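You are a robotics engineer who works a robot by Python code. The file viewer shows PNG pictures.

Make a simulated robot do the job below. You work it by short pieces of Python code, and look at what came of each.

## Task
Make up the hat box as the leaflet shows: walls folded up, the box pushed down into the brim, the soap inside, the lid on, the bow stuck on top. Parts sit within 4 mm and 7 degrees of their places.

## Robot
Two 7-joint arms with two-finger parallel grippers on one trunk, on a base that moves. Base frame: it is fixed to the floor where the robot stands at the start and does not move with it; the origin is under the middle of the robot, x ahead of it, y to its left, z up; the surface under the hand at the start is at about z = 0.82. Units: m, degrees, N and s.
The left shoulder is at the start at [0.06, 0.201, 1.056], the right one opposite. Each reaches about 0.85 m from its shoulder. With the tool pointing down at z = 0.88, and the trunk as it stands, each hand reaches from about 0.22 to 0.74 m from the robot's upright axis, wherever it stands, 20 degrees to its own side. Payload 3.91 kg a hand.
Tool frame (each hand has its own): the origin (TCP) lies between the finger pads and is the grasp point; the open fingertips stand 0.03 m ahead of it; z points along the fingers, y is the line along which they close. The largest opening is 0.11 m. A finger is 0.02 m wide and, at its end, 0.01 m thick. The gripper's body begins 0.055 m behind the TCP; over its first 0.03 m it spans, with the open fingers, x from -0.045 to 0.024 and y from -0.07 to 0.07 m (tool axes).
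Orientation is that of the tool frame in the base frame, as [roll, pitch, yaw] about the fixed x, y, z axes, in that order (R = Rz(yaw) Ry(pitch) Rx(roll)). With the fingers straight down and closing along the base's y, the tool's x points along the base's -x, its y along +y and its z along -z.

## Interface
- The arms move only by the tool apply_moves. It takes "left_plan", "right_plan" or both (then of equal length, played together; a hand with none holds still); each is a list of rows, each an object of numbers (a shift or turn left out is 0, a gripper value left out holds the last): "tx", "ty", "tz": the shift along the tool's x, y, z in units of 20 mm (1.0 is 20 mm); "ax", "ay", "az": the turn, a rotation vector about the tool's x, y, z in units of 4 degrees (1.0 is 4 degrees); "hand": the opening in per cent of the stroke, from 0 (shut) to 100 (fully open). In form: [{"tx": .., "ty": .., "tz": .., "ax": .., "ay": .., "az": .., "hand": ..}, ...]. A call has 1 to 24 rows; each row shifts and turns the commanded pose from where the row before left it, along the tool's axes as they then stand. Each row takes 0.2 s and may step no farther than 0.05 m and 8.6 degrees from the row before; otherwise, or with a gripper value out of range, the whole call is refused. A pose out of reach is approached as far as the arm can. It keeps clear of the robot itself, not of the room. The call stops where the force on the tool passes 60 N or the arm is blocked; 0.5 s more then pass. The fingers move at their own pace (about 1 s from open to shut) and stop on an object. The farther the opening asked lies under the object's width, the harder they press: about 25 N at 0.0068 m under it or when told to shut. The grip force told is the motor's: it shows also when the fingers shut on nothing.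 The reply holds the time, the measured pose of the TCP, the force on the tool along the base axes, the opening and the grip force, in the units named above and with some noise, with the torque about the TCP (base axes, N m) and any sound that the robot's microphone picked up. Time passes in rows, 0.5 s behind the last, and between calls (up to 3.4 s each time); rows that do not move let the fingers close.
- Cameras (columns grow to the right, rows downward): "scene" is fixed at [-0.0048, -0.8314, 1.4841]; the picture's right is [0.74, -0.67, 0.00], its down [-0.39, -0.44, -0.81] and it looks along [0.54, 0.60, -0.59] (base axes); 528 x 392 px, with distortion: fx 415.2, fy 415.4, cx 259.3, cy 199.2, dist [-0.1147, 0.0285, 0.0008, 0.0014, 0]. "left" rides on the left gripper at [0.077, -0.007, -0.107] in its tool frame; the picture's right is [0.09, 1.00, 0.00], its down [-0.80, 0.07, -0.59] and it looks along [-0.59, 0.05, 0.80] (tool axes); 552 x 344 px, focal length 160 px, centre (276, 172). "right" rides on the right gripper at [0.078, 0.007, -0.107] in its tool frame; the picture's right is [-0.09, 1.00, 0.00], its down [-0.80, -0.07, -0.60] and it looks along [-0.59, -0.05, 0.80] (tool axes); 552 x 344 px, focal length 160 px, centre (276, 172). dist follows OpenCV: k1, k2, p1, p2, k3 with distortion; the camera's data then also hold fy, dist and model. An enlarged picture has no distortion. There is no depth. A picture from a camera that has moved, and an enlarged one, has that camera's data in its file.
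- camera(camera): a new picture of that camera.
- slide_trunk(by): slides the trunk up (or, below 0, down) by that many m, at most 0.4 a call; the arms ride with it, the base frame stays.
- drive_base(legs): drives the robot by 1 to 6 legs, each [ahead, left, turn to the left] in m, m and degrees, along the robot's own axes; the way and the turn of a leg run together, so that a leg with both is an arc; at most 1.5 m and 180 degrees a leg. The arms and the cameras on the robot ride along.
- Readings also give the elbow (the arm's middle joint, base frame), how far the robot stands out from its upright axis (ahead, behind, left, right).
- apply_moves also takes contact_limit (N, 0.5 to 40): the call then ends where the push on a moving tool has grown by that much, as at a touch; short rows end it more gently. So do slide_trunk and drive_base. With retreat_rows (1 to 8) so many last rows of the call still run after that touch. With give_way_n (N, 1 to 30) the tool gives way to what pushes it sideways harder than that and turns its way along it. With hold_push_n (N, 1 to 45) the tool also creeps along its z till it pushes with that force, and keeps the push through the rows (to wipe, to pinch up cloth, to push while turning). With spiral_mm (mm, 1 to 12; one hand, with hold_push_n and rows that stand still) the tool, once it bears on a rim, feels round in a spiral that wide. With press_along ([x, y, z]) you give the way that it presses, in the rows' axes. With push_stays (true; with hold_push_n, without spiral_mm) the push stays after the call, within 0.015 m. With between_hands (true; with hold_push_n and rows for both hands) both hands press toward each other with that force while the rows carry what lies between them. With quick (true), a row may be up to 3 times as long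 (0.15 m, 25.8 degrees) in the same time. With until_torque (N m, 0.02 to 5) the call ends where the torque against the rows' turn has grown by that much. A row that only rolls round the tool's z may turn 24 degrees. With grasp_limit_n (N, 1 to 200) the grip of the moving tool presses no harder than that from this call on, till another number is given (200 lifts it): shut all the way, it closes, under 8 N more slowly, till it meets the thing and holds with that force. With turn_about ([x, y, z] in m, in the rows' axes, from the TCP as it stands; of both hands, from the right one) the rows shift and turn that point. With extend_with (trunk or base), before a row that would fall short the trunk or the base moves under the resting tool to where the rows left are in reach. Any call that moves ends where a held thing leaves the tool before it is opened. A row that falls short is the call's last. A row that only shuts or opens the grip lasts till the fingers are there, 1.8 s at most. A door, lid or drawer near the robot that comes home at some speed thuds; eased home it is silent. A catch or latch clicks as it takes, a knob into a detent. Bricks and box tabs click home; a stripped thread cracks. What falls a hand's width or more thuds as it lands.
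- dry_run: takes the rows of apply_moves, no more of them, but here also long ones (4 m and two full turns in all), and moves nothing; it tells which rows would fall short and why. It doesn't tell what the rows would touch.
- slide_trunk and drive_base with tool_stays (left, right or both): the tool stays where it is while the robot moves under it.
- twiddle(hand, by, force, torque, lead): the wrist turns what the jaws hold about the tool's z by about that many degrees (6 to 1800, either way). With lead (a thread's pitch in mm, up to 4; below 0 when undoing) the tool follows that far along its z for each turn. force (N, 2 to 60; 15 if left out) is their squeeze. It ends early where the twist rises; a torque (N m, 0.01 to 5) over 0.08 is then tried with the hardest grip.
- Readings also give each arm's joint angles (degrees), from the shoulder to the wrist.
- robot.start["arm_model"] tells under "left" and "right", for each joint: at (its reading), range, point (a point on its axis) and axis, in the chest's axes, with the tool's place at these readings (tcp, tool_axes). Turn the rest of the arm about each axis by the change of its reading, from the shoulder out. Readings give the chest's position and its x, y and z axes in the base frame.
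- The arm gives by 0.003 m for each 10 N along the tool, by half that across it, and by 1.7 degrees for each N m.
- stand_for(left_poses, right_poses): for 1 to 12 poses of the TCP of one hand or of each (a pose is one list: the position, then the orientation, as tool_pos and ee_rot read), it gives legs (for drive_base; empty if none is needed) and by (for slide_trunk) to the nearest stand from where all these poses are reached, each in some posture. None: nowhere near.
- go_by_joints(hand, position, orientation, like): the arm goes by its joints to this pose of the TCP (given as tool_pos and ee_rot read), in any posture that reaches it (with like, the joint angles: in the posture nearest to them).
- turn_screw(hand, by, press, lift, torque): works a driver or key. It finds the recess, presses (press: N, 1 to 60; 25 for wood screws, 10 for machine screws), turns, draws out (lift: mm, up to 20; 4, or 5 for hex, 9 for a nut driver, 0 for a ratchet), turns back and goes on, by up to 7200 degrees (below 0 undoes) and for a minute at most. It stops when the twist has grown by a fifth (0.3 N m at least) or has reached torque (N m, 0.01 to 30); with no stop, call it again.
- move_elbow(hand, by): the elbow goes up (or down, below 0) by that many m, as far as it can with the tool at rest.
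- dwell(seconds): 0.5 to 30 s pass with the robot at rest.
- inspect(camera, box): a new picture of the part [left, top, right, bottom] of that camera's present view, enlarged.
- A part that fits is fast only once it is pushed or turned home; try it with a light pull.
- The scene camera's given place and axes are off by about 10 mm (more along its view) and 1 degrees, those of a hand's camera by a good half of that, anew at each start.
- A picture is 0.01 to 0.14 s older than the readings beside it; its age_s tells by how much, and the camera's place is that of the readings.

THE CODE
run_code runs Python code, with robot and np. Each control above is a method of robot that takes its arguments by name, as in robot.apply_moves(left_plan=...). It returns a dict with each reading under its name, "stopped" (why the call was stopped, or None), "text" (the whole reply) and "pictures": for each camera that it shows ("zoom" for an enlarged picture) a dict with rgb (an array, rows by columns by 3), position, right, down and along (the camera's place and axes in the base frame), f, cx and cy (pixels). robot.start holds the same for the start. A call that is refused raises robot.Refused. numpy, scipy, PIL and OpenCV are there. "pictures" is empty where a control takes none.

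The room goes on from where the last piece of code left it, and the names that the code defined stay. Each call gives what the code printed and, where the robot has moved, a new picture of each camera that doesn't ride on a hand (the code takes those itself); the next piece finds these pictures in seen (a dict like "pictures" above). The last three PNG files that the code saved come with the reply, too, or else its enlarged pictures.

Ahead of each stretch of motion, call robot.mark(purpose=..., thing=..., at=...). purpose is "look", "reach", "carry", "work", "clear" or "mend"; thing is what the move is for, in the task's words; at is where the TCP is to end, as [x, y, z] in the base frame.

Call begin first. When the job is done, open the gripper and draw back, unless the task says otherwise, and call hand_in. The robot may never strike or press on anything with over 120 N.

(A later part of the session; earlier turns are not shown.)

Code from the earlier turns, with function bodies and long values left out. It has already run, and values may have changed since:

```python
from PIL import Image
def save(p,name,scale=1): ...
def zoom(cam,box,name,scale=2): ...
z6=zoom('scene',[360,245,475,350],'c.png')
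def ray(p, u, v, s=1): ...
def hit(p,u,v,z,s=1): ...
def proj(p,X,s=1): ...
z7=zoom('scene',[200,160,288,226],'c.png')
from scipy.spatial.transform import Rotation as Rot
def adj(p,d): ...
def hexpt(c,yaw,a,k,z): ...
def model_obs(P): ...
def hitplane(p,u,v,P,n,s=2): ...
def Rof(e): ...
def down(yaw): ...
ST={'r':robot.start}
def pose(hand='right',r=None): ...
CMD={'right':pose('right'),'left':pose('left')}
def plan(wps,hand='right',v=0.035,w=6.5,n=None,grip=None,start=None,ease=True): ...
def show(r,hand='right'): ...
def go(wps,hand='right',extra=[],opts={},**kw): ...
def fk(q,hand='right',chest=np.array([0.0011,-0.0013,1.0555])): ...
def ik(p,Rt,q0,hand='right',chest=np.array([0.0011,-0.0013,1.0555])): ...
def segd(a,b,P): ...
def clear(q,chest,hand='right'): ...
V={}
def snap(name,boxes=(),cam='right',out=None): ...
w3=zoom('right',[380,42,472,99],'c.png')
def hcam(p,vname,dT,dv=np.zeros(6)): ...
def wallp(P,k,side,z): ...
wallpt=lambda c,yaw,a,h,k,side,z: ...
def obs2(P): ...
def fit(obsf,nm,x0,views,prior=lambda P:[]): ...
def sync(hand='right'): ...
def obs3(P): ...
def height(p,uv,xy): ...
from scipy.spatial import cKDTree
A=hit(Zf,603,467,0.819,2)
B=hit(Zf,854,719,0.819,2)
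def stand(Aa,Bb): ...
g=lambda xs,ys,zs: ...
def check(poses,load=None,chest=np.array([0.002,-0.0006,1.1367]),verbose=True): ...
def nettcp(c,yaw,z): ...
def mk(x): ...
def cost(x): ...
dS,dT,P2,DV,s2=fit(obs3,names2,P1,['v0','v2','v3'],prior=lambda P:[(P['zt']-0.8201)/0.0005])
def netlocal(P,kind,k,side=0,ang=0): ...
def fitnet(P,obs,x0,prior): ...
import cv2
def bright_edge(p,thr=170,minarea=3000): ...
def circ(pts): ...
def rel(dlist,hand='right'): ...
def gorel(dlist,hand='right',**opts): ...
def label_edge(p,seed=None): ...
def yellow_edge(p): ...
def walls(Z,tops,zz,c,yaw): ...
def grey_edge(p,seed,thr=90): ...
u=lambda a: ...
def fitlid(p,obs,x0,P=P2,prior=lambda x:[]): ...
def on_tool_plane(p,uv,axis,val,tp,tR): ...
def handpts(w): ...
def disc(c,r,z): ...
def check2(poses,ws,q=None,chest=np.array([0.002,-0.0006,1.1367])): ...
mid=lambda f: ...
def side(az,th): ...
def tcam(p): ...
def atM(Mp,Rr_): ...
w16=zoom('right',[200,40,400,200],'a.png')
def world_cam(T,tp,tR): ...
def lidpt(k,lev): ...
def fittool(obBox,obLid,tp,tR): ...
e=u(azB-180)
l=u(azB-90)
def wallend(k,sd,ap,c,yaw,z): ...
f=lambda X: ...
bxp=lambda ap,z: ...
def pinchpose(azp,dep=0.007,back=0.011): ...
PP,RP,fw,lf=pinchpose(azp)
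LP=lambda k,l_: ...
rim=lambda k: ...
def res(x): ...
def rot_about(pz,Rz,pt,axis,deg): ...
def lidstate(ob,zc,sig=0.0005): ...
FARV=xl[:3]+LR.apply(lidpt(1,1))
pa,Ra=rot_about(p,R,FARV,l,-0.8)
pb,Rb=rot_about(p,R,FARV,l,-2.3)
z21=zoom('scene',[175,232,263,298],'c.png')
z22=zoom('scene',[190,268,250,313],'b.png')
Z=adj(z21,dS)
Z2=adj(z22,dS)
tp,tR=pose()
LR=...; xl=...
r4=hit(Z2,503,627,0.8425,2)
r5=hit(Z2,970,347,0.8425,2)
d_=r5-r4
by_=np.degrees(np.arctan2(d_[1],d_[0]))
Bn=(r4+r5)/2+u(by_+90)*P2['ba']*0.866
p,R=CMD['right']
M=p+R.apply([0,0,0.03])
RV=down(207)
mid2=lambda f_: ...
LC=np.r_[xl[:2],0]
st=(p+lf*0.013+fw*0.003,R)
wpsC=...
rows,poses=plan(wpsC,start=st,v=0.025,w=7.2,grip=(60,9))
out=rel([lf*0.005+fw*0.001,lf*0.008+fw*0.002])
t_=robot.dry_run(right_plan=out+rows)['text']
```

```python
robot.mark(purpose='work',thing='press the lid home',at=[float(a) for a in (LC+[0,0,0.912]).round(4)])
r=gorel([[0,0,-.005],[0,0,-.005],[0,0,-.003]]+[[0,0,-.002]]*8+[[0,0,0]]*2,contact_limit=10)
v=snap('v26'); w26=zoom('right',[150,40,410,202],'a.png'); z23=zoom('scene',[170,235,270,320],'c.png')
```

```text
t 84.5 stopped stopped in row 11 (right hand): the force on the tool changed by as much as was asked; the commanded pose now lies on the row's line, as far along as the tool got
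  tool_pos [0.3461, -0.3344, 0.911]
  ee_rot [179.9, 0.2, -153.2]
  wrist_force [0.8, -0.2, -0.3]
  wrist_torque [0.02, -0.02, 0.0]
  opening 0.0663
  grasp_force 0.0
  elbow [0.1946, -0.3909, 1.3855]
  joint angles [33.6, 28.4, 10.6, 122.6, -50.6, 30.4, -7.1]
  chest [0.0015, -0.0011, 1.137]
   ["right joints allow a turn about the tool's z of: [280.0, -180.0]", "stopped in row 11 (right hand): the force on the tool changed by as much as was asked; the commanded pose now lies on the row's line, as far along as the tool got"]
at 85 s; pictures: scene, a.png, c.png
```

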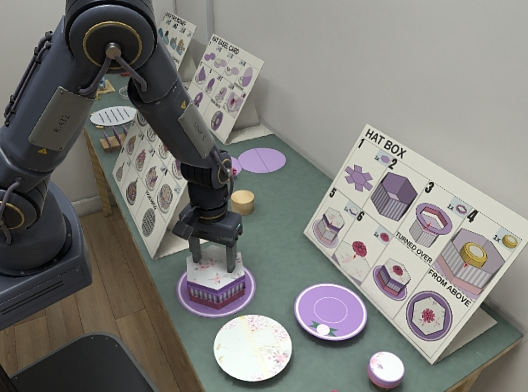

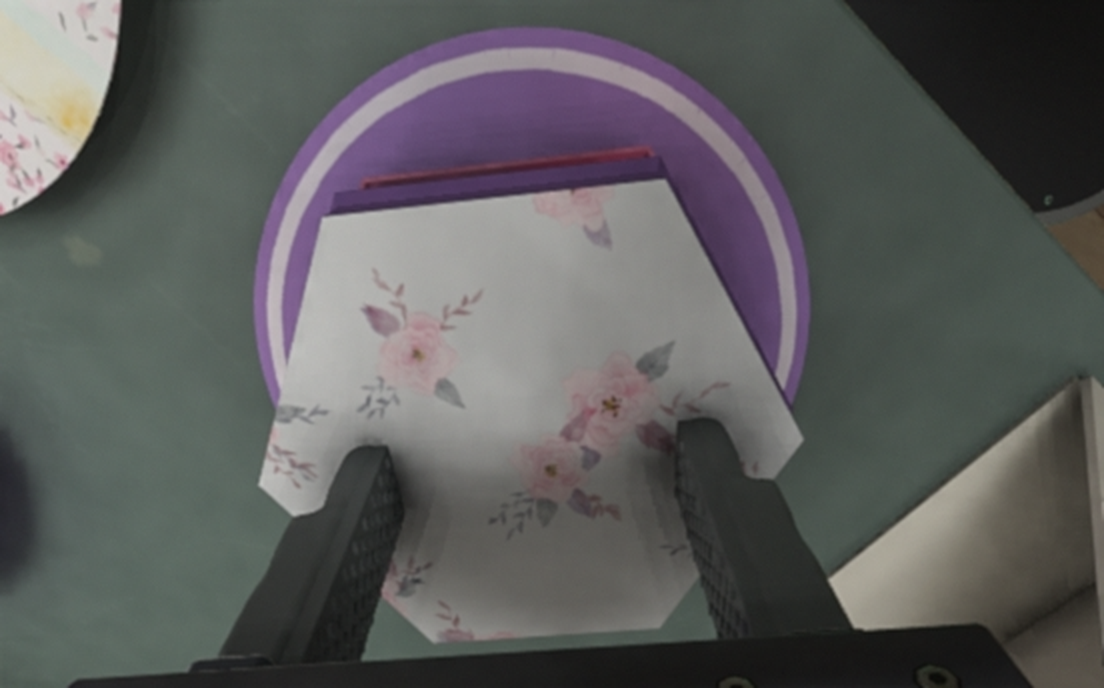

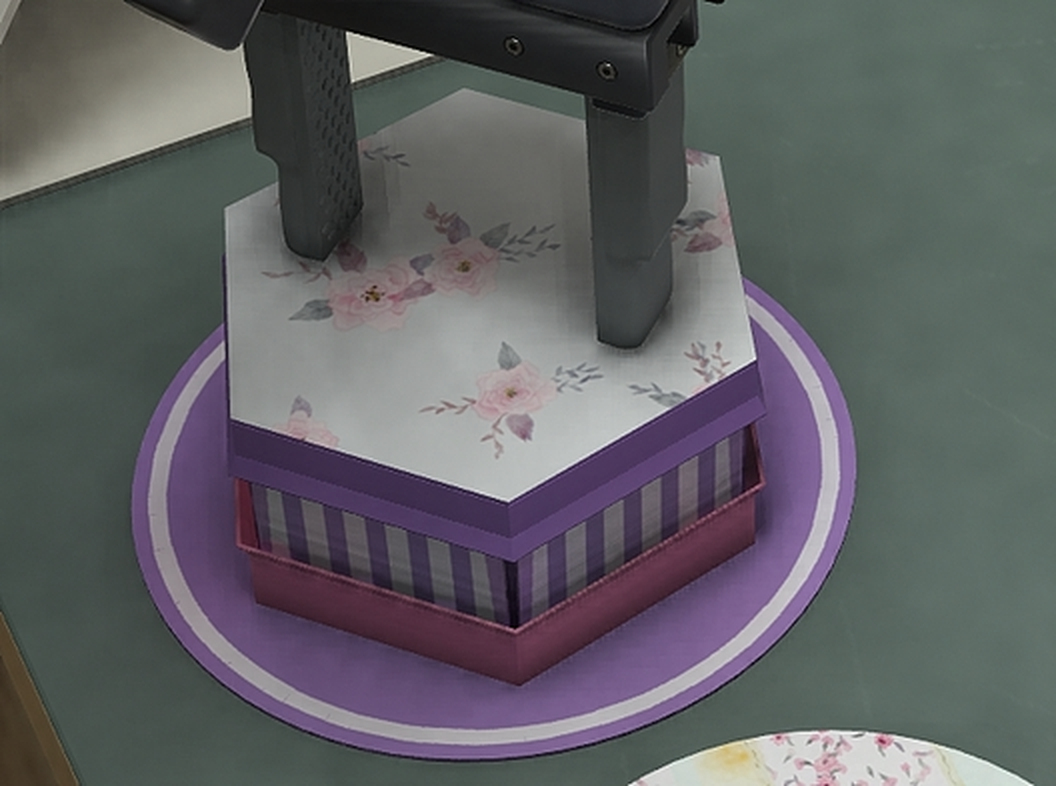

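```python
Z=adj(z23,dS); tp,tR=pose(); H=world_cam(tcam(w26),tp,tR)
obS=[(Z,1,0,(464,88)),(Z,0,0,(719,156)),(Z,5,0,(757,360)),(Z,4,0,(510,502)),(Z,3,0,(229,418)),(Z,2,0,(224,209)),(Z,4,1,(513,562)),(Z,5,1,(767,416))]
xL=fitlid(None,obS,np.r_[0.346,-0.335,0.882,0,0,-3.4],prior=lambda x:[(x[2]-0.8815)/0.0005])
xh=fitlid(None,[(H,4,0,(322,216)),(H,3,0,(667,179)),(H,2,0,(804,440)),(H,1,0,(663,628)),(H,0,0,(435,643)),(H,5,0,(258,486))],np.r_[0.346,-0.335,0.882,0,0,-3.4])
print('lid in tool',tR.inv().apply(xh[:3]-tp))
za=robot.inspect(camera='scene',box=[385,283,473,349])['pictures']['zoom']
Za=adj(za,dS); ex=(B-A)/np.linalg.norm(B-A); bk=np.array([-ex[1],ex[0],0]); bk*=np.sign(bk[0]); upv=bk*0.5+np.array([0,0,0.866]); nr=np.cross(ex,upv)
def rectify(p,c,ex,ey,half,n=760):
    gx=np.linspace(-half,half,n); X=c+gx[None,:,None]*ex-gx[:,None,None]*ey; uv=proj(p,X.reshape(-1,3)).reshape(n,n,2).astype(np.float32)
    return cv2.remap(p['rgb'],uv[...,0],uv[...,1],cv2.INTER_CUBIC)
c0=hitplane(adj(z6,dS),600,518,A,nr)
Image.fromarray(np.concatenate([rectify(Za,c0,ex,upv,0.05),rectify(Za,c0,ex,upv,0.018)],1)).save('a.png')
Hb=hcam(w3,'v2',dT,DV['v2']); Zb=adj(z7,dS)
for zz in(0.845,0.85,0.855): print(zz,hit(Hb,548,312,zz,2),hit(Zb,346,112,zz,2))
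print('stand',circ(np.array([hit(Zb,*uv,0.82,2) for uv in[(304,234),(320,247),(350,252),(380,246),(399,229)]])))
```

```text
[ 0.346  -0.3364  0.8819  0.1818  0.2462 -2.8912] rms 0.89
[ 0.3452 -0.3375  0.8808 -0.1169  0.218  -3.052 ] rms 0.96
lid in tool [ 0.0023 -0.0024  0.0302]
0.845 [ 0.6304 -0.0201  0.845 ] [ 0.6404 -0.0137  0.845 ]
0.85 [ 0.6288 -0.0237  0.85  ] [ 0.6354 -0.0203  0.85  ]
0.855 [ 0.6273 -0.0272  0.855 ] [ 0.6304 -0.0268  0.855 ]
stand (array([ 0.6326, -0.024 ]), np.float64(0.012052354821327322), np.float64(2.8766711958144836e-05))
at 85 s; pictures: a.png
```

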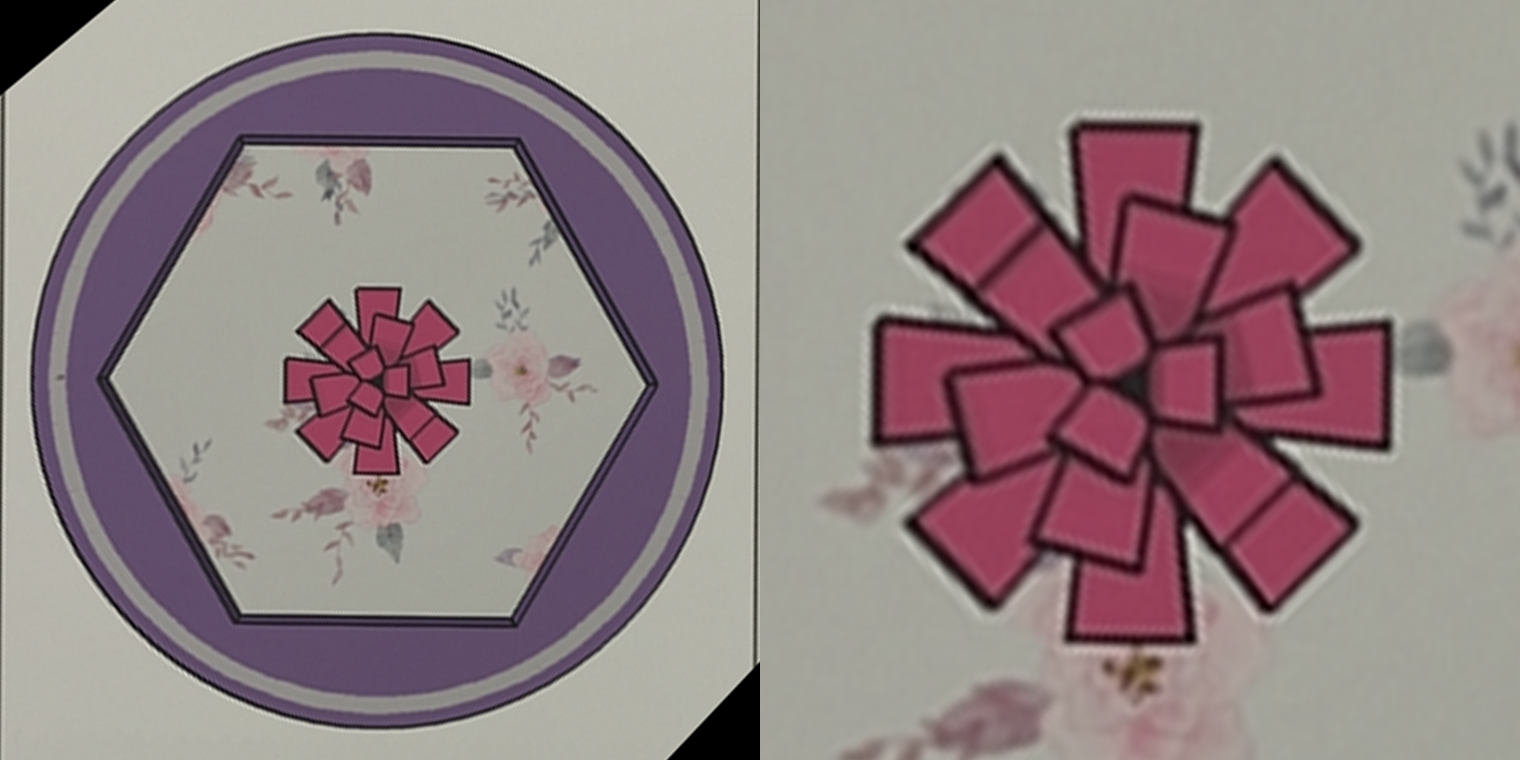

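```python
# outer-loop tip corner pairs in the hand picture w3
pairs=[((309,306),(275,416)),((356,237),(468,141)),((545,103),(652,92)),((702,117),(742,205)),((737,265),(691,377)),((638,440),(537,521)),((482,551),(368,562)),((330,545),(275,476))]
for zz in(0.845,0.848):
    Pp=np.array([[hit(Hb,*a,zz,2),hit(Hb,*b,zz,2)] for a,b in pairs]); c=Pp.reshape(-1,3).mean(0); mids=Pp.mean(1)-c
    d=Pp[:,1]-Pp[:,0]; print(zz,c,np.degrees(np.arctan2(mids[:,1],mids[:,0])).round(0)%360,np.linalg.norm(mids,axis=1).round(4),'\n edge normals',(np.degrees(np.arctan2(d[:,1],d[:,0]))+90).round(0)%360)
for nm,prs,zz in[('inner',[((503,314),(571,317)),((612,256),(663,296)),((547,396),(625,352))],0.856),('mid',[((388,352),(379,450)),((436,280),(540,196)),((615,169),(700,195)),((722,241),(700,348)),((566,478),(659,408)),((412,496),(510,507))],0.852)]:
    Pp=np.array([[hit(Hb,*a,zz,2),hit(Hb,*b,zz,2)] for a,b in prs]); d=Pp[:,1]-Pp[:,0]; print(nm,(np.degrees(np.arctan2(d[:,1],d[:,0]))+90).round(0)%180,Pp.reshape(-1,3).mean(0))
T16=world_cam(tcam(w16),*V['v15']['pose'])
bw=np.array([0.631,-0.0235,0])
for nm,uv in[('stand base',(322,340)),('stand top',(358,340)),('outer loops',(372,292)),('outer loops',(379,383)),('top',(401,340))]: print(nm,height(T16,uv,bw))
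Image.fromarray(np.concatenate([rectify(Hb,np.r_[0.629,-0.024,0.85],u(256.4),u(346.4),0.032),rectify(Zb,np.r_[0.632,-0.025,0.85],u(256.4),u(346.4),0.032)],1)).save('a.png')
```

```text
0.845 [ 0.632  -0.0244  0.845 ] [256. 213. 166. 120.  76.  33. 348. 301.] [0.0233 0.0228 0.0224 0.0223 0.0229 0.0224 0.0222 0.0226] 
 edge normals [ 78. 209. 166. 121.  78.  31. 347. 305.]
0.848 [ 0.631  -0.0264  0.848 ] [256. 213. 166. 120.  76.  33. 348. 301.] [0.023  0.0225 0.0221 0.0221 0.0226 0.0221 0.022  0.0223] 
 edge normals [ 78. 209. 166. 121.  78.  31. 347. 305.]
inner [159. 136.  15.] [ 0.6294 -0.0238  0.856 ]
mid [ 93.  28. 149.  91.  28. 156.] [ 0.632  -0.0242  0.852 ]
stand base (np.float64(0.8174), np.float64(0.0008))
stand top (np.float64(0.8367), np.float64(0.0))
outer loops (np.float64(0.8463), np.float64(0.0223))
outer loops (np.float64(0.8464), np.float64(0.0215))
top (np.float64(0.8592), np.float64(0.0009))
at 85 s; pictures: a.png
```

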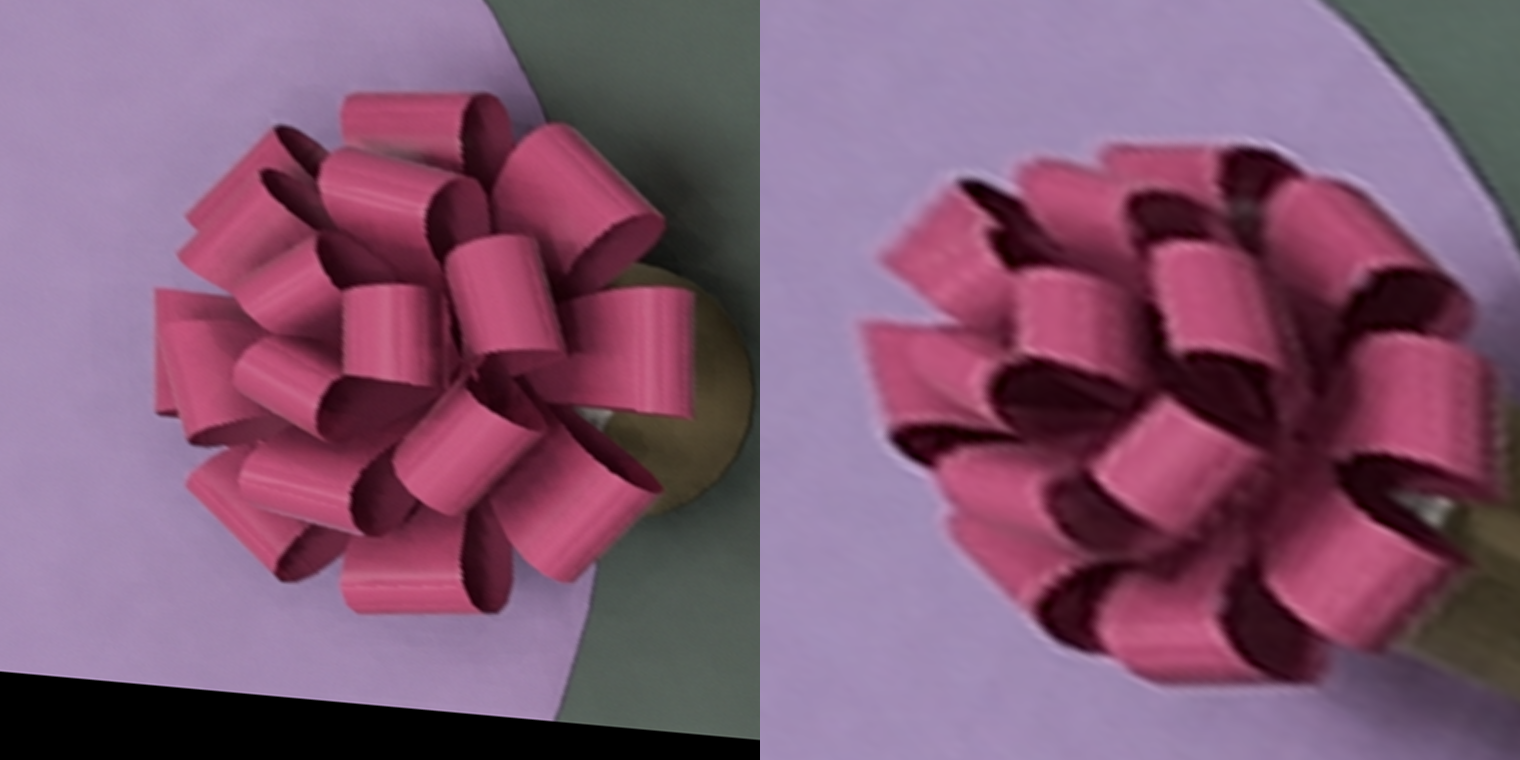

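```python
CMD['right']=(np.array([0.3458,-0.3345,0.911]),down(206.9))
BW=np.array([0.6318,-0.0243,0]); tB=cKDTree(np.r_[disc(xL,0.066,0.882),disc((0.5672,-0.1632),0.03,0.86)])
for yb in(211.4,256.4):
    wpsD=[([0.349,-0.336,0.935],down(207)),([0.42,-0.35,0.958],down(207+(yb-207)*0.15)),([0.54,-0.30,0.975],down(207+(yb-207)*0.45)),([0.615,-0.16,0.965],down(207+(yb-207)*0.8)),(BW+[-0.002,-0.02,0.925],down(yb)),(BW+[0,0,0.90],down(yb))]
    rows,poses=plan(wpsD,v=0.035); print(yb,robot.dry_run(right_plan=rows)['text']); check2(poses+[(BW+[0,0,0.8725],down(yb))],[0.066]*30)
```

```text
211.4 every row is in reach
pos | hat cake table discs box | fore-cake fore-hat
[ 0.347 -0.335  0.926] [0.235 0.083 0.076 0.093 0.014 0.115 0.334] [ 35.  26.  12. 122. -48.  33. -10.] 0.0 [ 0.18 -0.38  1.39]
[ 0.357 -0.338  0.942] [0.232 0.084 0.092 0.103 0.03  0.119 0.333] [ 35.  25.  15. 120. -44.  37. -13.] 0.0 [ 0.18 -0.38  1.4 ]
[ 0.391 -0.347  0.953] [0.204 0.083 0.103 0.12  0.041 0.117 0.308] [ 35.  27.  16. 112. -41.  42. -16.] 0.0 [ 0.19 -0.39  1.39]
[ 0.427 -0.35   0.959] [0.177 0.079 0.109 0.123 0.047 0.117 0.28 ] [ 33.  30.  18. 105. -40.  47. -18.] 0.0 [ 0.2  -0.39  1.38]
[ 0.461 -0.343  0.966] [0.153 0.073 0.116 0.132 0.059 0.117 0.256] [ 30.  34.  18.  98. -39.  51. -18.] 0.0 [ 0.22 -0.39  1.37]
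[ 0.494 -0.329  0.971] [0.13  0.075 0.121 0.151 0.084 0.118 0.233] [ 27.  38.  19.  92. -39.  55. -17.] 0.0 [ 0.24 -0.38  1.36]
[ 0.524 -0.312  0.974] [0.11  0.074 0.124 0.175 0.112 0.122 0.214] [ 23.  41.  19.  85. -39.  58. -16.] 0.0 [ 0.27 -0.37  1.34]
[ 0.547 -0.294  0.975] [0.094 0.077 0.125 0.198 0.106 0.124 0.2  ] [ 20.  45.  19.  80. -39.  60. -15.] 0.0 [ 0.28 -0.36  1.33]
[ 0.567 -0.269  0.974] [0.09  0.086 0.124 0.225 0.091 0.122 0.194] [ 17.  48.  19.  76. -39.  62. -13.] 0.0 [ 0.3  -0.35  1.32]
[ 0.586 -0.238  0.972] [0.102 0.074 0.122 0.257 0.082 0.119 0.195] [ 13.  52.  19.  71. -39.  64. -11.] 0.0 [ 0.32 -0.33  1.31]
[ 0.601 -0.205  0.97 ] [0.122 0.066 0.12  0.291 0.08  0.116 0.205] [  9.  55.  19.  67. -40.  66.  -9.] 0.0 [ 0.34 -0.31  1.3 ]
[ 0.612 -0.172  0.966] [0.148 0.068 0.116 0.323 0.076 0.113 0.222] [  5.  59.  19.  63. -40.  67.  -7.] 0.0 [ 0.35 -0.29  1.29]
[ 0.619 -0.14   0.962] [0.176 0.068 0.112 0.353 0.075 0.108 0.242] [  2.  62.  19.  60. -40.  68.  -5.] 0.0 [ 0.36 -0.27  1.28]
[ 0.623 -0.107  0.953] [0.206 0.065 0.103 0.38  0.074 0.099 0.266] [ -1.  65.  19.  57. -40.  69.  -3.] 0.0 [ 0.37 -0.24  1.27]
[ 0.627 -0.074  0.941] [0.236 0.061 0.091 0.402 0.077 0.087 0.29 ] [ -4.  69.  19.  54. -40.  69.  -1.] 0.0 [ 0.38 -0.22  1.26]
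[ 0.63  -0.045  0.926] [0.26  0.059 0.076 0.421 0.085 0.073 0.307] [ -7.  73.  18.  50. -40.  69.   0.] 0.0 [ 0.38 -0.2   1.24]
[ 0.631 -0.03   0.909] [0.272 0.063 0.059 0.429 0.092 0.058 0.314] [ -8.  76.  18.  47. -40.  69.   1.] 0.0 [ 0.39 -0.19  1.23]
[ 0.632 -0.024  0.9  ] [0.276 0.067 0.05  0.431 0.095 0.051 0.316] [ -8.  78.  18.  46. -41.  68.   1.] 0.0 [ 0.39 -0.18  1.22]
[ 0.632 -0.024  0.872] [0.272 0.063 0.023 0.422 0.091 0.033 0.308] [ -8.  81.  18.  45. -41.  66.   1.] 0.0 [ 0.39 -0.18  1.2 ]
256.4 every row is in reach
pos | hat cake table discs box | fore-cake fore-hat
[ 0.347 -0.335  0.926] [0.235 0.083 0.076 0.093 0.014 0.115 0.334] [ 35.  26.  12. 122. -48.  33. -10.] 0.0 [ 0.18 -0.38  1.39]
[ 0.357 -0.338  0.942] [0.231 0.084 0.092 0.103 0.03  0.119 0.333] [ 35.  25.  15. 120. -44.  37. -14.] 0.0 [ 0.18 -0.38  1.4 ]
[ 0.391 -0.347  0.953] [0.203 0.084 0.103 0.122 0.041 0.117 0.308] [ 35.  27.  17. 112. -42.  42. -20.] 0.0 [ 0.19 -0.39  1.39]
[ 0.427 -0.35   0.959] [0.174 0.081 0.109 0.124 0.047 0.117 0.28 ] [ 34.  31.  19. 105. -41.  47. -25.] 0.0 [ 0.2  -0.39  1.38]
[ 0.461 -0.343  0.966] [0.149 0.073 0.116 0.135 0.056 0.117 0.256] [ 32.  34.  20.  98. -41.  51. -28.] 0.0 [ 0.22 -0.39  1.37]
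[ 0.494 -0.329  0.971] [0.125 0.071 0.121 0.157 0.077 0.118 0.233] [ 29.  38.  21.  92. -41.  55. -30.] 0.0 [ 0.24 -0.39  1.35]
[ 0.524 -0.312  0.974] [0.104 0.077 0.124 0.183 0.103 0.122 0.214] [ 25.  42.  22.  85. -41.  59. -32.] 0.0 [ 0.26 -0.38  1.34]
[ 0.547 -0.294  0.975] [0.092 0.082 0.125 0.209 0.114 0.124 0.2  ] [ 23.  45.  23.  80. -42.  62. -34.] 0.0 [ 0.28 -0.37  1.33]
[ 0.567 -0.269  0.974] [0.09  0.085 0.124 0.24  0.097 0.122 0.194] [ 19.  49.  23.  76. -43.  64. -36.] 0.0 [ 0.3  -0.36  1.32]
[ 0.586 -0.238  0.972] [0.102 0.092 0.122 0.274 0.084 0.118 0.195] [ 16.  53.  24.  71. -43.  66. -37.] 0.0 [ 0.32 -0.34  1.31]
[ 0.601 -0.205  0.97 ] [0.128 0.1   0.12  0.296 0.08  0.114 0.205] [ 12.  56.  24.  67. -44.  68. -39.] 0.0 [ 0.34 -0.32  1.29]
[ 0.612 -0.172  0.966] [0.16  0.104 0.116 0.318 0.076 0.11  0.222] [  8.  60.  25.  63. -45.  69. -40.] 0.0 [ 0.35 -0.3   1.28]
[ 0.619 -0.14   0.962] [0.182 0.104 0.112 0.34  0.072 0.105 0.243] [  5.  63.  25.  60. -45.  70. -40.] 0.0 [ 0.36 -0.28  1.27]
[ 0.623 -0.107  0.953] [0.196 0.103 0.103 0.362 0.071 0.096 0.266] [  2.  66.  25.  57. -46.  71. -42.] 0.0 [ 0.37 -0.26  1.26]
[ 0.627 -0.074  0.941] [0.214 0.1   0.091 0.382 0.08  0.084 0.288] [ -1.  70.  25.  54. -47.  71. -42.] 0.0 [ 0.38 -0.23  1.25]
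[ 0.63  -0.045  0.926] [0.232 0.093 0.076 0.399 0.096 0.07  0.304] [ -4.  74.  25.  50. -47.  71. -42.] 0.0 [ 0.39 -0.21  1.23]
[ 0.631 -0.03   0.909] [0.24  0.086 0.059 0.406 0.106 0.055 0.31 ] [ -6.  77.  25.  47. -47.  71. -42.] 0.0 [ 0.39 -0.2   1.22]
[ 0.632 -0.024  0.9  ] [0.243 0.082 0.05  0.408 0.111 0.048 0.312] [ -6.  79.  25.  46. -48.  70. -42.] 0.0 [ 0.39 -0.19  1.21]
[ 0.632 -0.024  0.872] [0.237 0.074 0.023 0.399 0.11  0.03  0.304] [ -5.  82.  24.  45. -48.  68. -42.] 0.0 [ 0.39 -0.19  1.19]
at 85 s; pictures: scene
```

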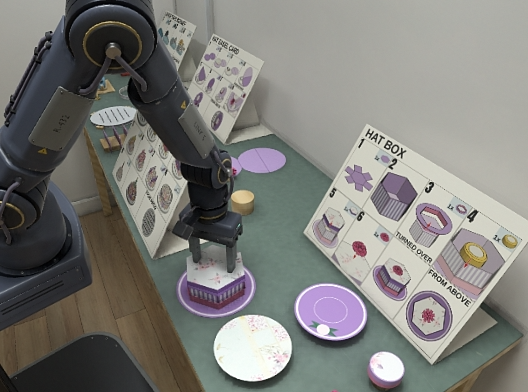

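```python
yb=211.4
wpsD=[([0.349,-0.336,0.935],down(207)),([0.42,-0.35,0.958],down(207.5)),([0.54,-0.30,0.975],down(209)),([0.615,-0.16,0.965],down(210.5)),(BW+[-0.002,-0.02,0.925],down(yb)),(BW+[0,0,0.90],down(yb))]
robot.mark(purpose='reach',thing='bow',at=[0.6318,-0.0243,0.8725])
r=go(wpsD,v=0.035,grip=56)
v=snap('v27'); w27=zoom('right',[220,95,330,164],'a.png'); z24=zoom('scene',[170,235,270,320],'c.png'); z25=zoom('scene',[130,60,290,200],'b.png')
```

```text
t 88.7 stopped None
  tool_pos [0.6299, -0.0208, 0.9022]
  ee_rot [180.0, 0.1, -148.7]
  wrist_force [0.0, 1.5, -1.3]
  wrist_torque [-0.01, -0.01, -0.03]
  opening 0.062
  grasp_force 0.1
  elbow [0.3854, -0.1805, 1.2222]
  joint angles [-8.7, 77.3, 18.6, 46.8, -41.2, 68.1, 2.2]
  chest [0.0024, 0.0001, 1.1363]
   ["right joints allow a turn about the tool's z of: [170.0, -180.0]"]
at 89 s; pictures: scene, a.png, c.png, b.png
```

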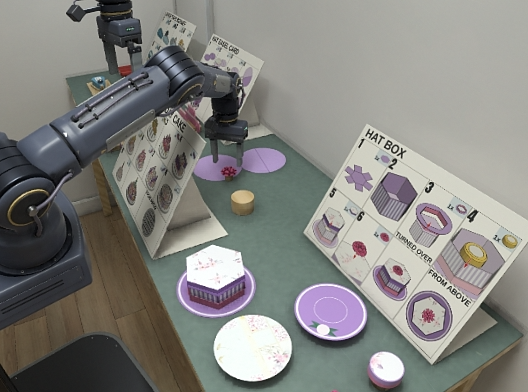

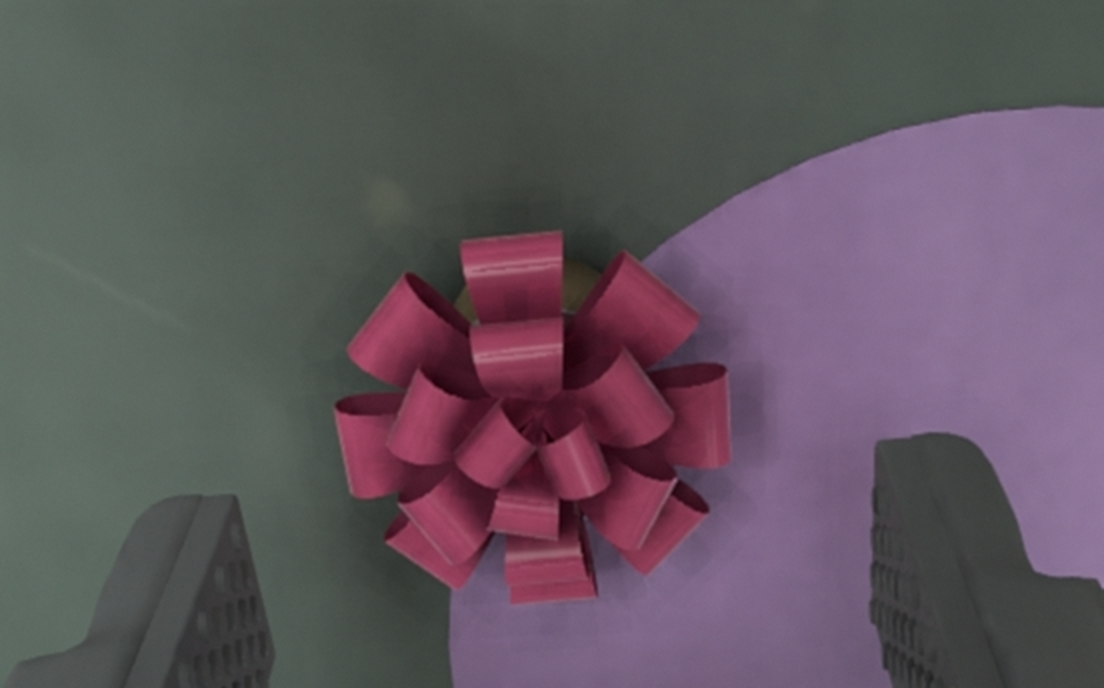

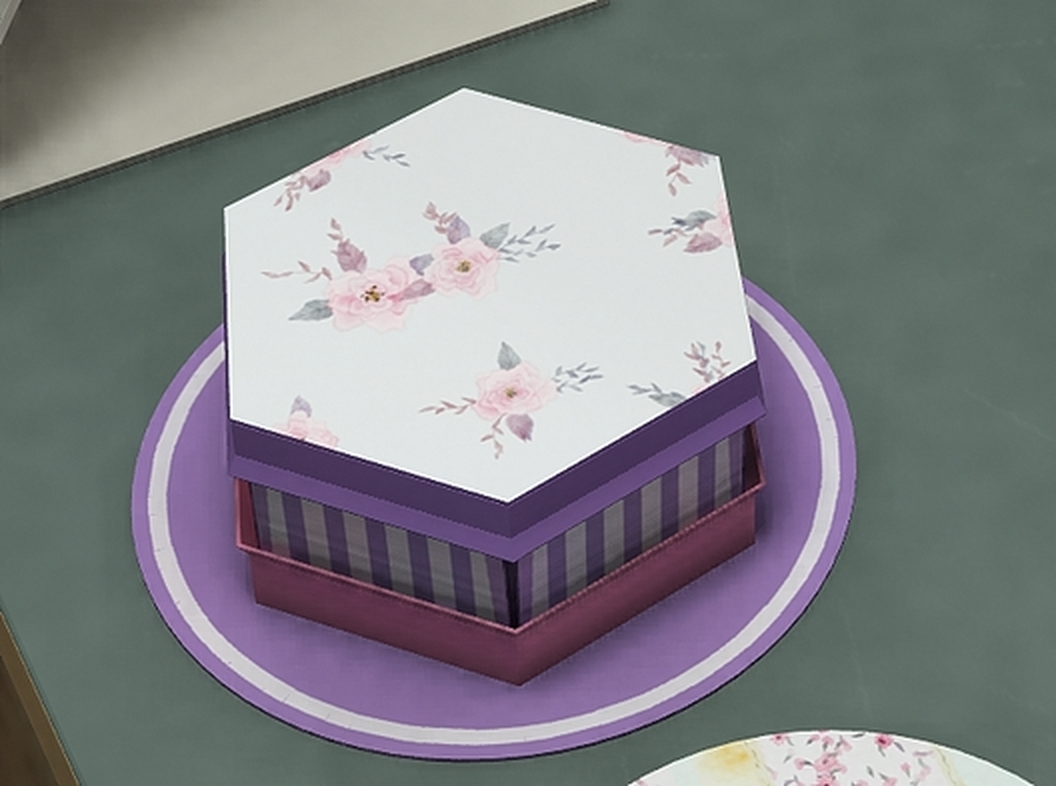

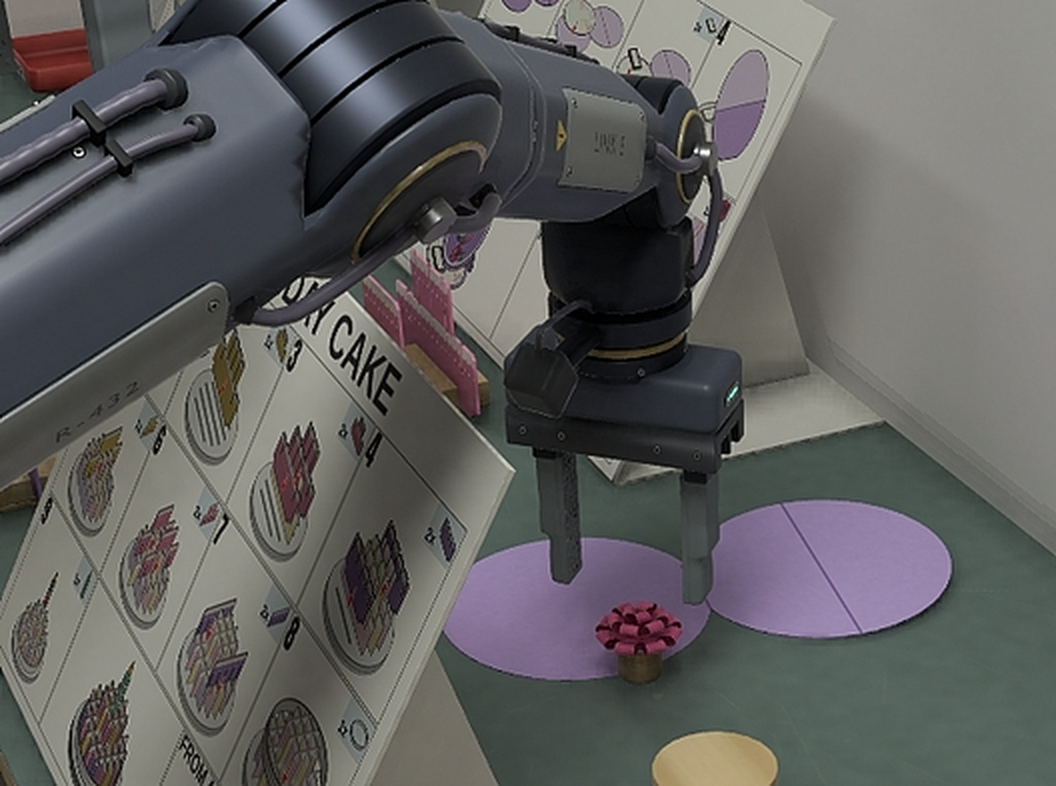

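```python
T=tcam(w27); tp,tR=pose()
def bow_in_tool(T,prs,zt_):
    Pp=np.array([[hitplane(T,*a,np.array([0,0,zt_]),np.array([0,0,1.])) for a in pr] for pr in prs]); c=Pp.reshape(-1,3).mean(0); m=Pp.mean(1)-c
    print(zt_,c,np.linalg.norm(m,axis=1).mean().round(4),(np.degrees(np.arctan2(m[:,1],m[:,0]))).round(0)); return c
prs=[((461,241),(563,231)),((623,251),(700,319)),((728,366),(731,462)),((709,511),(646,574)),((597,597),(510,603)),((458,590),(385,542)),((351,495),(334,404)),((347,349),(408,273))]
for zz in(0.053,0.055,0.057): c=bow_in_tool(T,prs,zz); print('   world',tp+tR.apply(c))
```

```text
0.053 [ 0.0033 -0.0031  0.053 ] 0.0219 [   0.   45.   90.  136. -180. -136.  -90.  -45.]
   world [ 0.6288 -0.0251  0.8492]
0.055 [ 0.0024 -0.0033  0.055 ] 0.0222 [   0.   45.   90.  136. -180. -136.  -90.  -45.]
   world [ 0.6296 -0.0248  0.8472]
0.057 [ 0.0015 -0.0034  0.057 ] 0.0224 [   0.   45.   90.  136. -180. -136.  -90.  -45.]
   world [ 0.6305 -0.0244  0.8452]
at 89 s; pictures: none, as the robot has not moved
```

```python
p,R=CMD['right']
r=go([(p+R.apply([0.002,-0.0033,0.016]),R),(p+R.apply([0.002,-0.0033,0.0295]),R)],n=5,grip=50,extra=[dict(hand=0),dict()],opts=dict(grasp_limit_n=9))
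v=snap('v28'); w28=zoom('right',[220,115,330,184],'a.png'); z25=zoom('scene',[200,140,266,190],'b.png')
```

```text
t 92.3 stopped None
  tool_pos [0.6305, -0.0253, 0.8722]
  ee_rot [180.0, 0.1, -148.2]
  wrist_force [-0.7, -0.1, -0.8]
  wrist_torque [0.0, -0.02, 0.02]
  opening 0.042
  grasp_force 7.5
  elbow [0.3879, -0.1794, 1.2058]
  joint angles [-7.6, 80.0, 17.7, 46.4, -41.6, 65.3, 1.3]
  chest [0.0024, 0.0001, 1.1363]
   ["right joints allow a turn about the tool's z of: [180.0, -180.0]"]
at 92 s; pictures: scene, a.png, b.png
```

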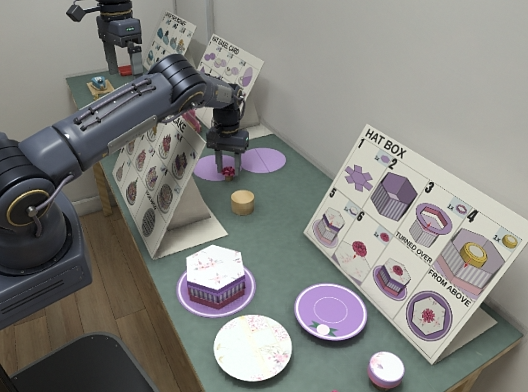

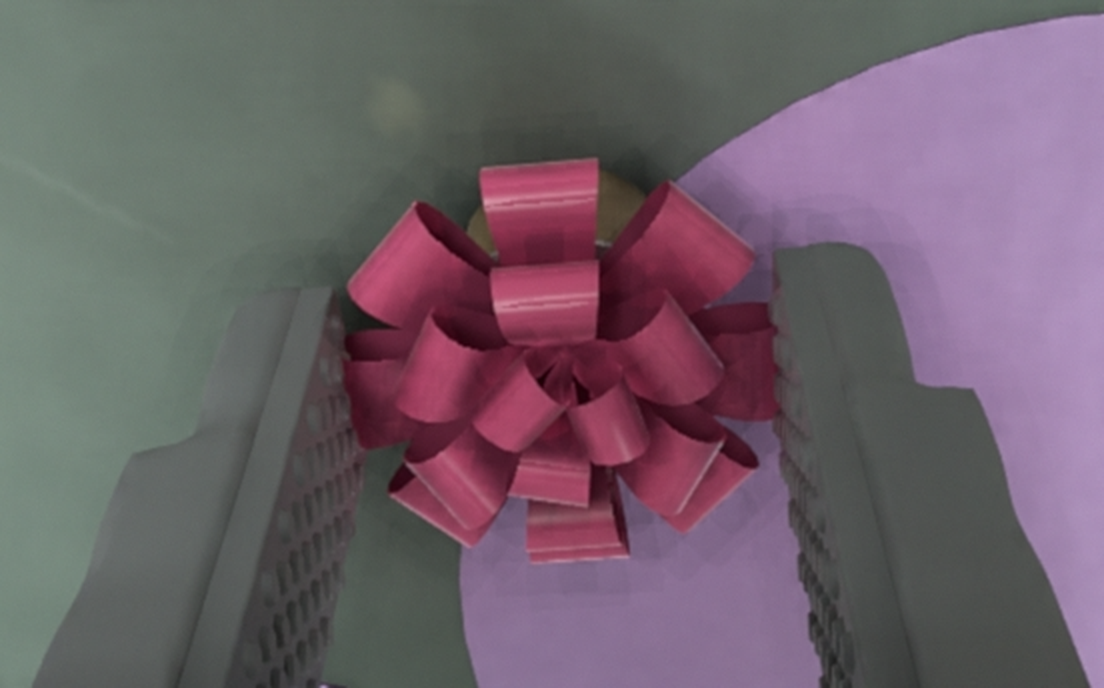

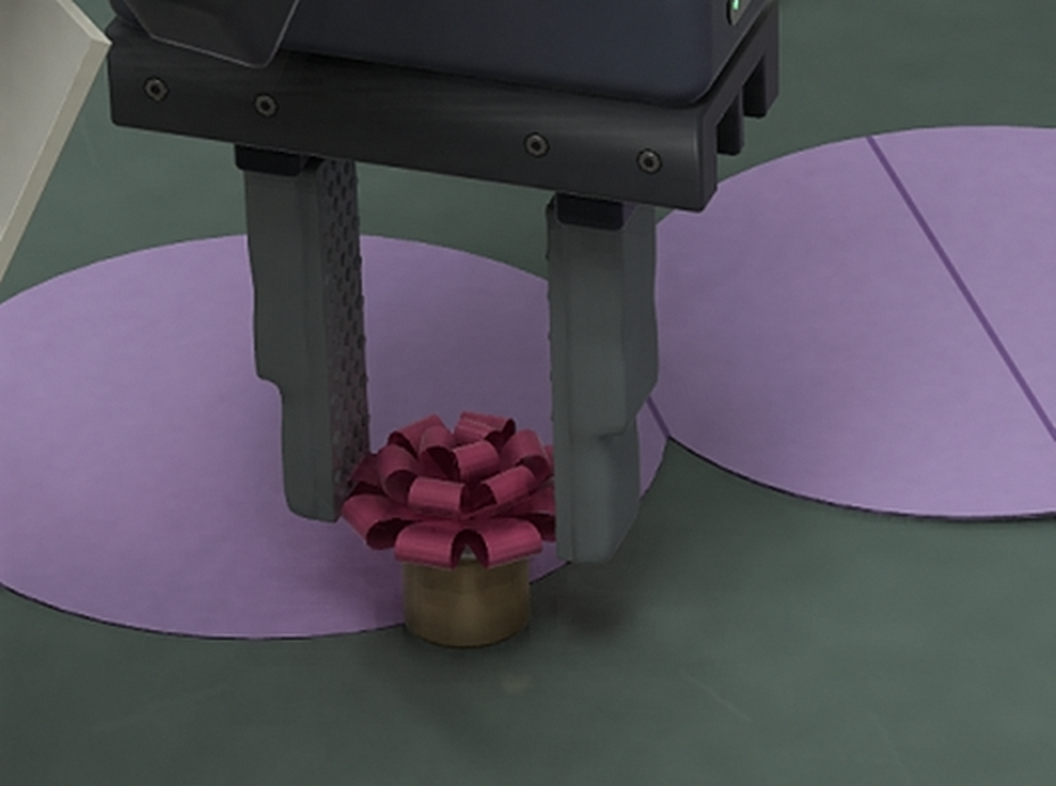

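```python
CMD['right']=(np.array([0.6308,-0.0248,0.8724]),down(211.6)); LT=np.r_[xL[:2],0]
wpsE=[([0.6305,-0.028,0.905],down(211.6)),([0.615,-0.15,0.962],down(211)),([0.54,-0.30,0.975],down(206)),([0.42,-0.352,0.962],down(198)),(LT+[0.005,-0.001,0.94],down(192.6)),(LT+[0,0,0.925],down(192.3))]
rows,poses=plan(wpsE,v=0.035); check(poses,verbose=False)
robot.mark(purpose='carry',thing='bow, onto the lid',at=[0.346,-0.3364,0.914])
r=go(wpsE,v=0.035)
v=snap('v29'); w29=zoom('right',[170,60,390,197],'a.png'); z26=zoom('scene',[170,235,270,320],'c.png'); w30=zoom('right',[220,115,330,184],'b.png')
```

```text
min [0.082 0.04  0.044]
t 96.3 stopped None
  tool_pos [0.3437, -0.3387, 0.9256]
  ee_rot [-179.9, 0.2, -167.7]
  wrist_force [-0.7, -0.1, 0.3]
  wrist_torque [0.02, 0.02, -0.01]
  opening 0.042
  grasp_force 7.5
  elbow [0.1815, -0.3754, 1.3957]
  joint angles [31.6, 25.3, 8.1, 122.8, -45.2, 31.1, 2.2]
  chest [0.0019, -0.0015, 1.1352]
   ["right joints allow a turn about the tool's z of: [260.0, -190.0]"]
at 96 s; pictures: scene, a.png, c.png, b.png
```

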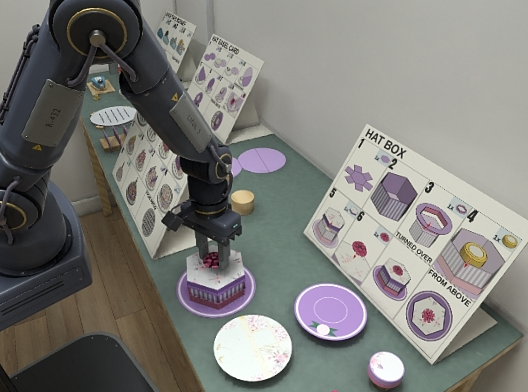

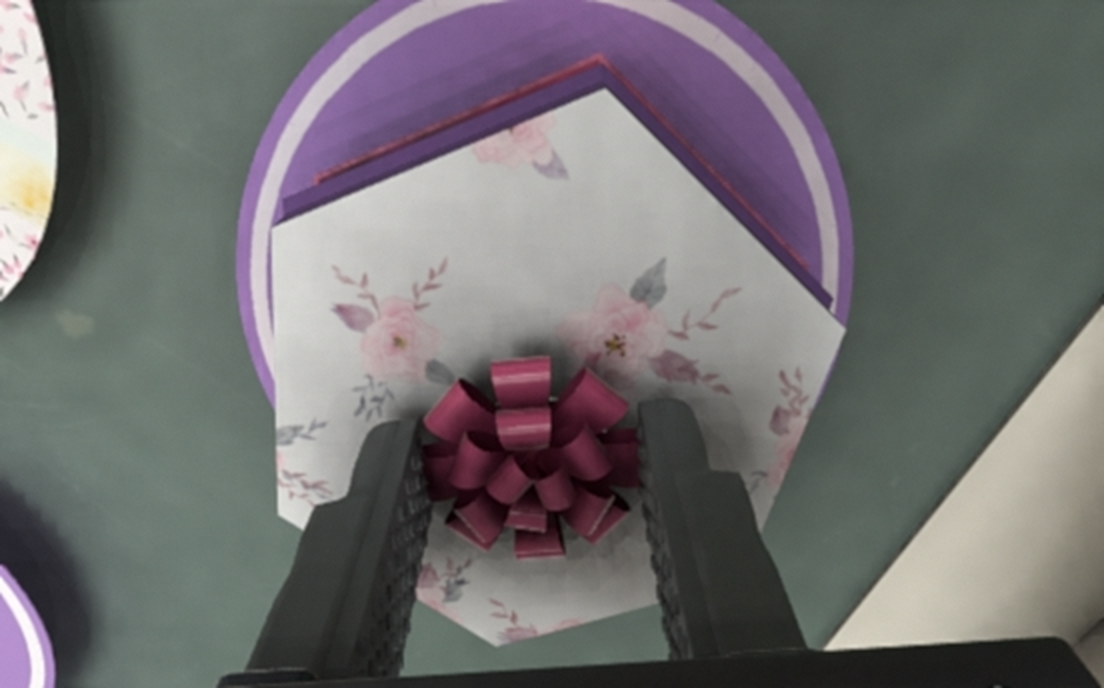

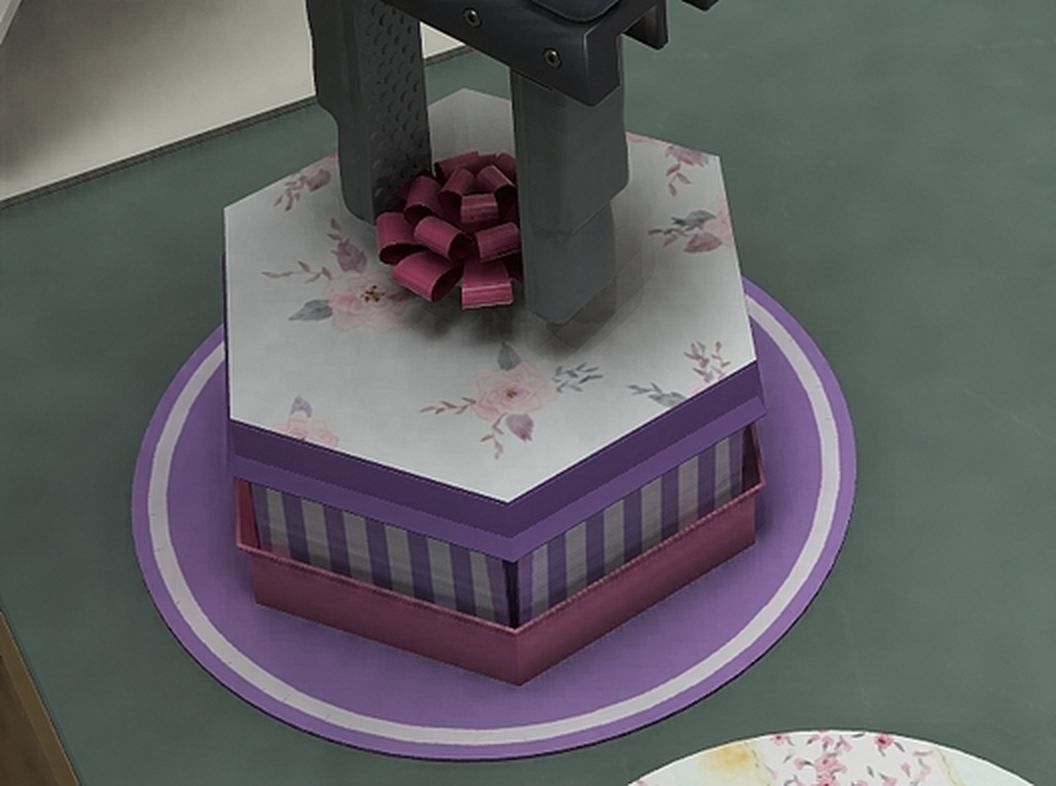

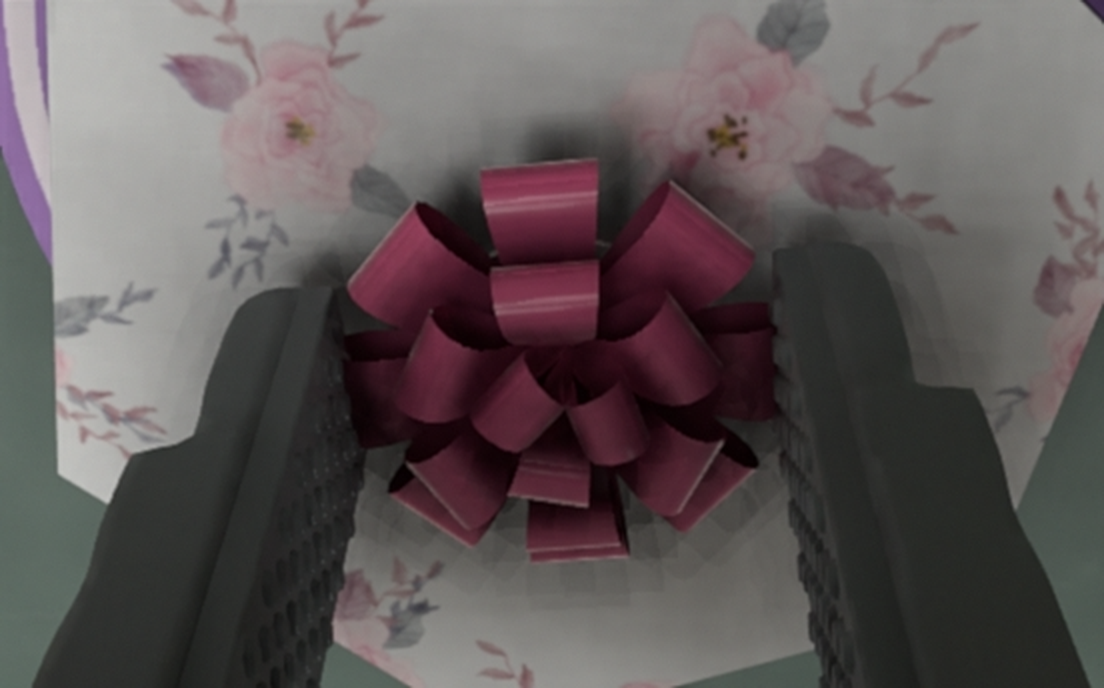

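```python
tp,tR=pose(); H=world_cam(tcam(w29),tp,tR)
xh=fitlid(None,[(H,4,0,(272,226)),(H,3,0,(605,88)),(H,2,0,(846,327)),(H,0,0,(498,647)),(H,5,0,(278,514))],np.r_[0.346,-0.335,0.882,0,0,-3.4],prior=lambda x:x[3:5]/0.3)
lT=tR.inv().apply(xh[:3]-tp); print('lid in tool',lT,'vertex k4 rel. tool x',(xh[5]+240)-tR.as_euler('xyz',degrees=True)[2]%360)
T=tcam(w30); prs=[((481,169),(597,159)),((670,181),(754,257)),((757,464),(682,531)),((629,554),(529,561)),((473,545),(389,490)),((349,288),(416,201))]
for zz in(0.0245,0.026,0.0275): c=bow_in_tool(T,prs,zz)
Z=adj(z26,dS); print('scene: bow top centre',[hit(Z,478,188,zz,2) for zz in(0.911,0.913)],'lid',xL[:2])
```

```text
[ 0.3449 -0.3373  0.881   0.0344 -0.2277 -2.8954] rms 0.67
lid in tool [-0.0014  0.0012  0.0446] vertex k4 rel. tool x 44.80464815220847
0.0245 [ 0.0008 -0.      0.0245] 0.022 [   0.   45.  136. -179. -136.  -44.]
0.026 [-0.0001 -0.0002  0.026 ] 0.0223 [   0.   45.  136. -179. -136.  -44.]
0.0275 [-0.0009 -0.0003  0.0275] 0.0225 [   0.   45.  136. -179. -136.  -44.]
scene: bow top centre [array([ 0.3458, -0.3369,  0.911 ]), array([ 0.3446, -0.3387,  0.913 ])] lid [ 0.346  -0.3364]
at 96 s; pictures: none, as the robot has not moved
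```

```python
p,R=CMD['right']; sh=R.apply([-0.0014,0.0014,0])
r=gorel([sh*0.6+[0,0,-.003],sh*0.4+[0,0,-.003],[0,0,-.002],[0,0,-.001]])
tp,tR=pose(); w29=zoom('right',[170,60,390,197],'a.png')
```

```text
t 97.3 stopped None
  tool_pos [0.3469, -0.3386, 0.9156]
  ee_rot [-179.9, 0.1, -167.6]
  wrist_force [-0.4, -0.3, 0.1]
  wrist_torque [0.01, 0.0, -0.02]
  opening 0.042
  grasp_force 7.3
  elbow [0.1957, -0.3791, 1.3939]
  joint angles [30.8, 27.3, 6.9, 122.3, -46.8, 29.8, 3.7]
  chest [0.0017, -0.0014, 1.1352]
   ["right joints allow a turn about the tool's z of: [270.0, -190.0]"]
at 97 s; pictures: scene, a.png
```

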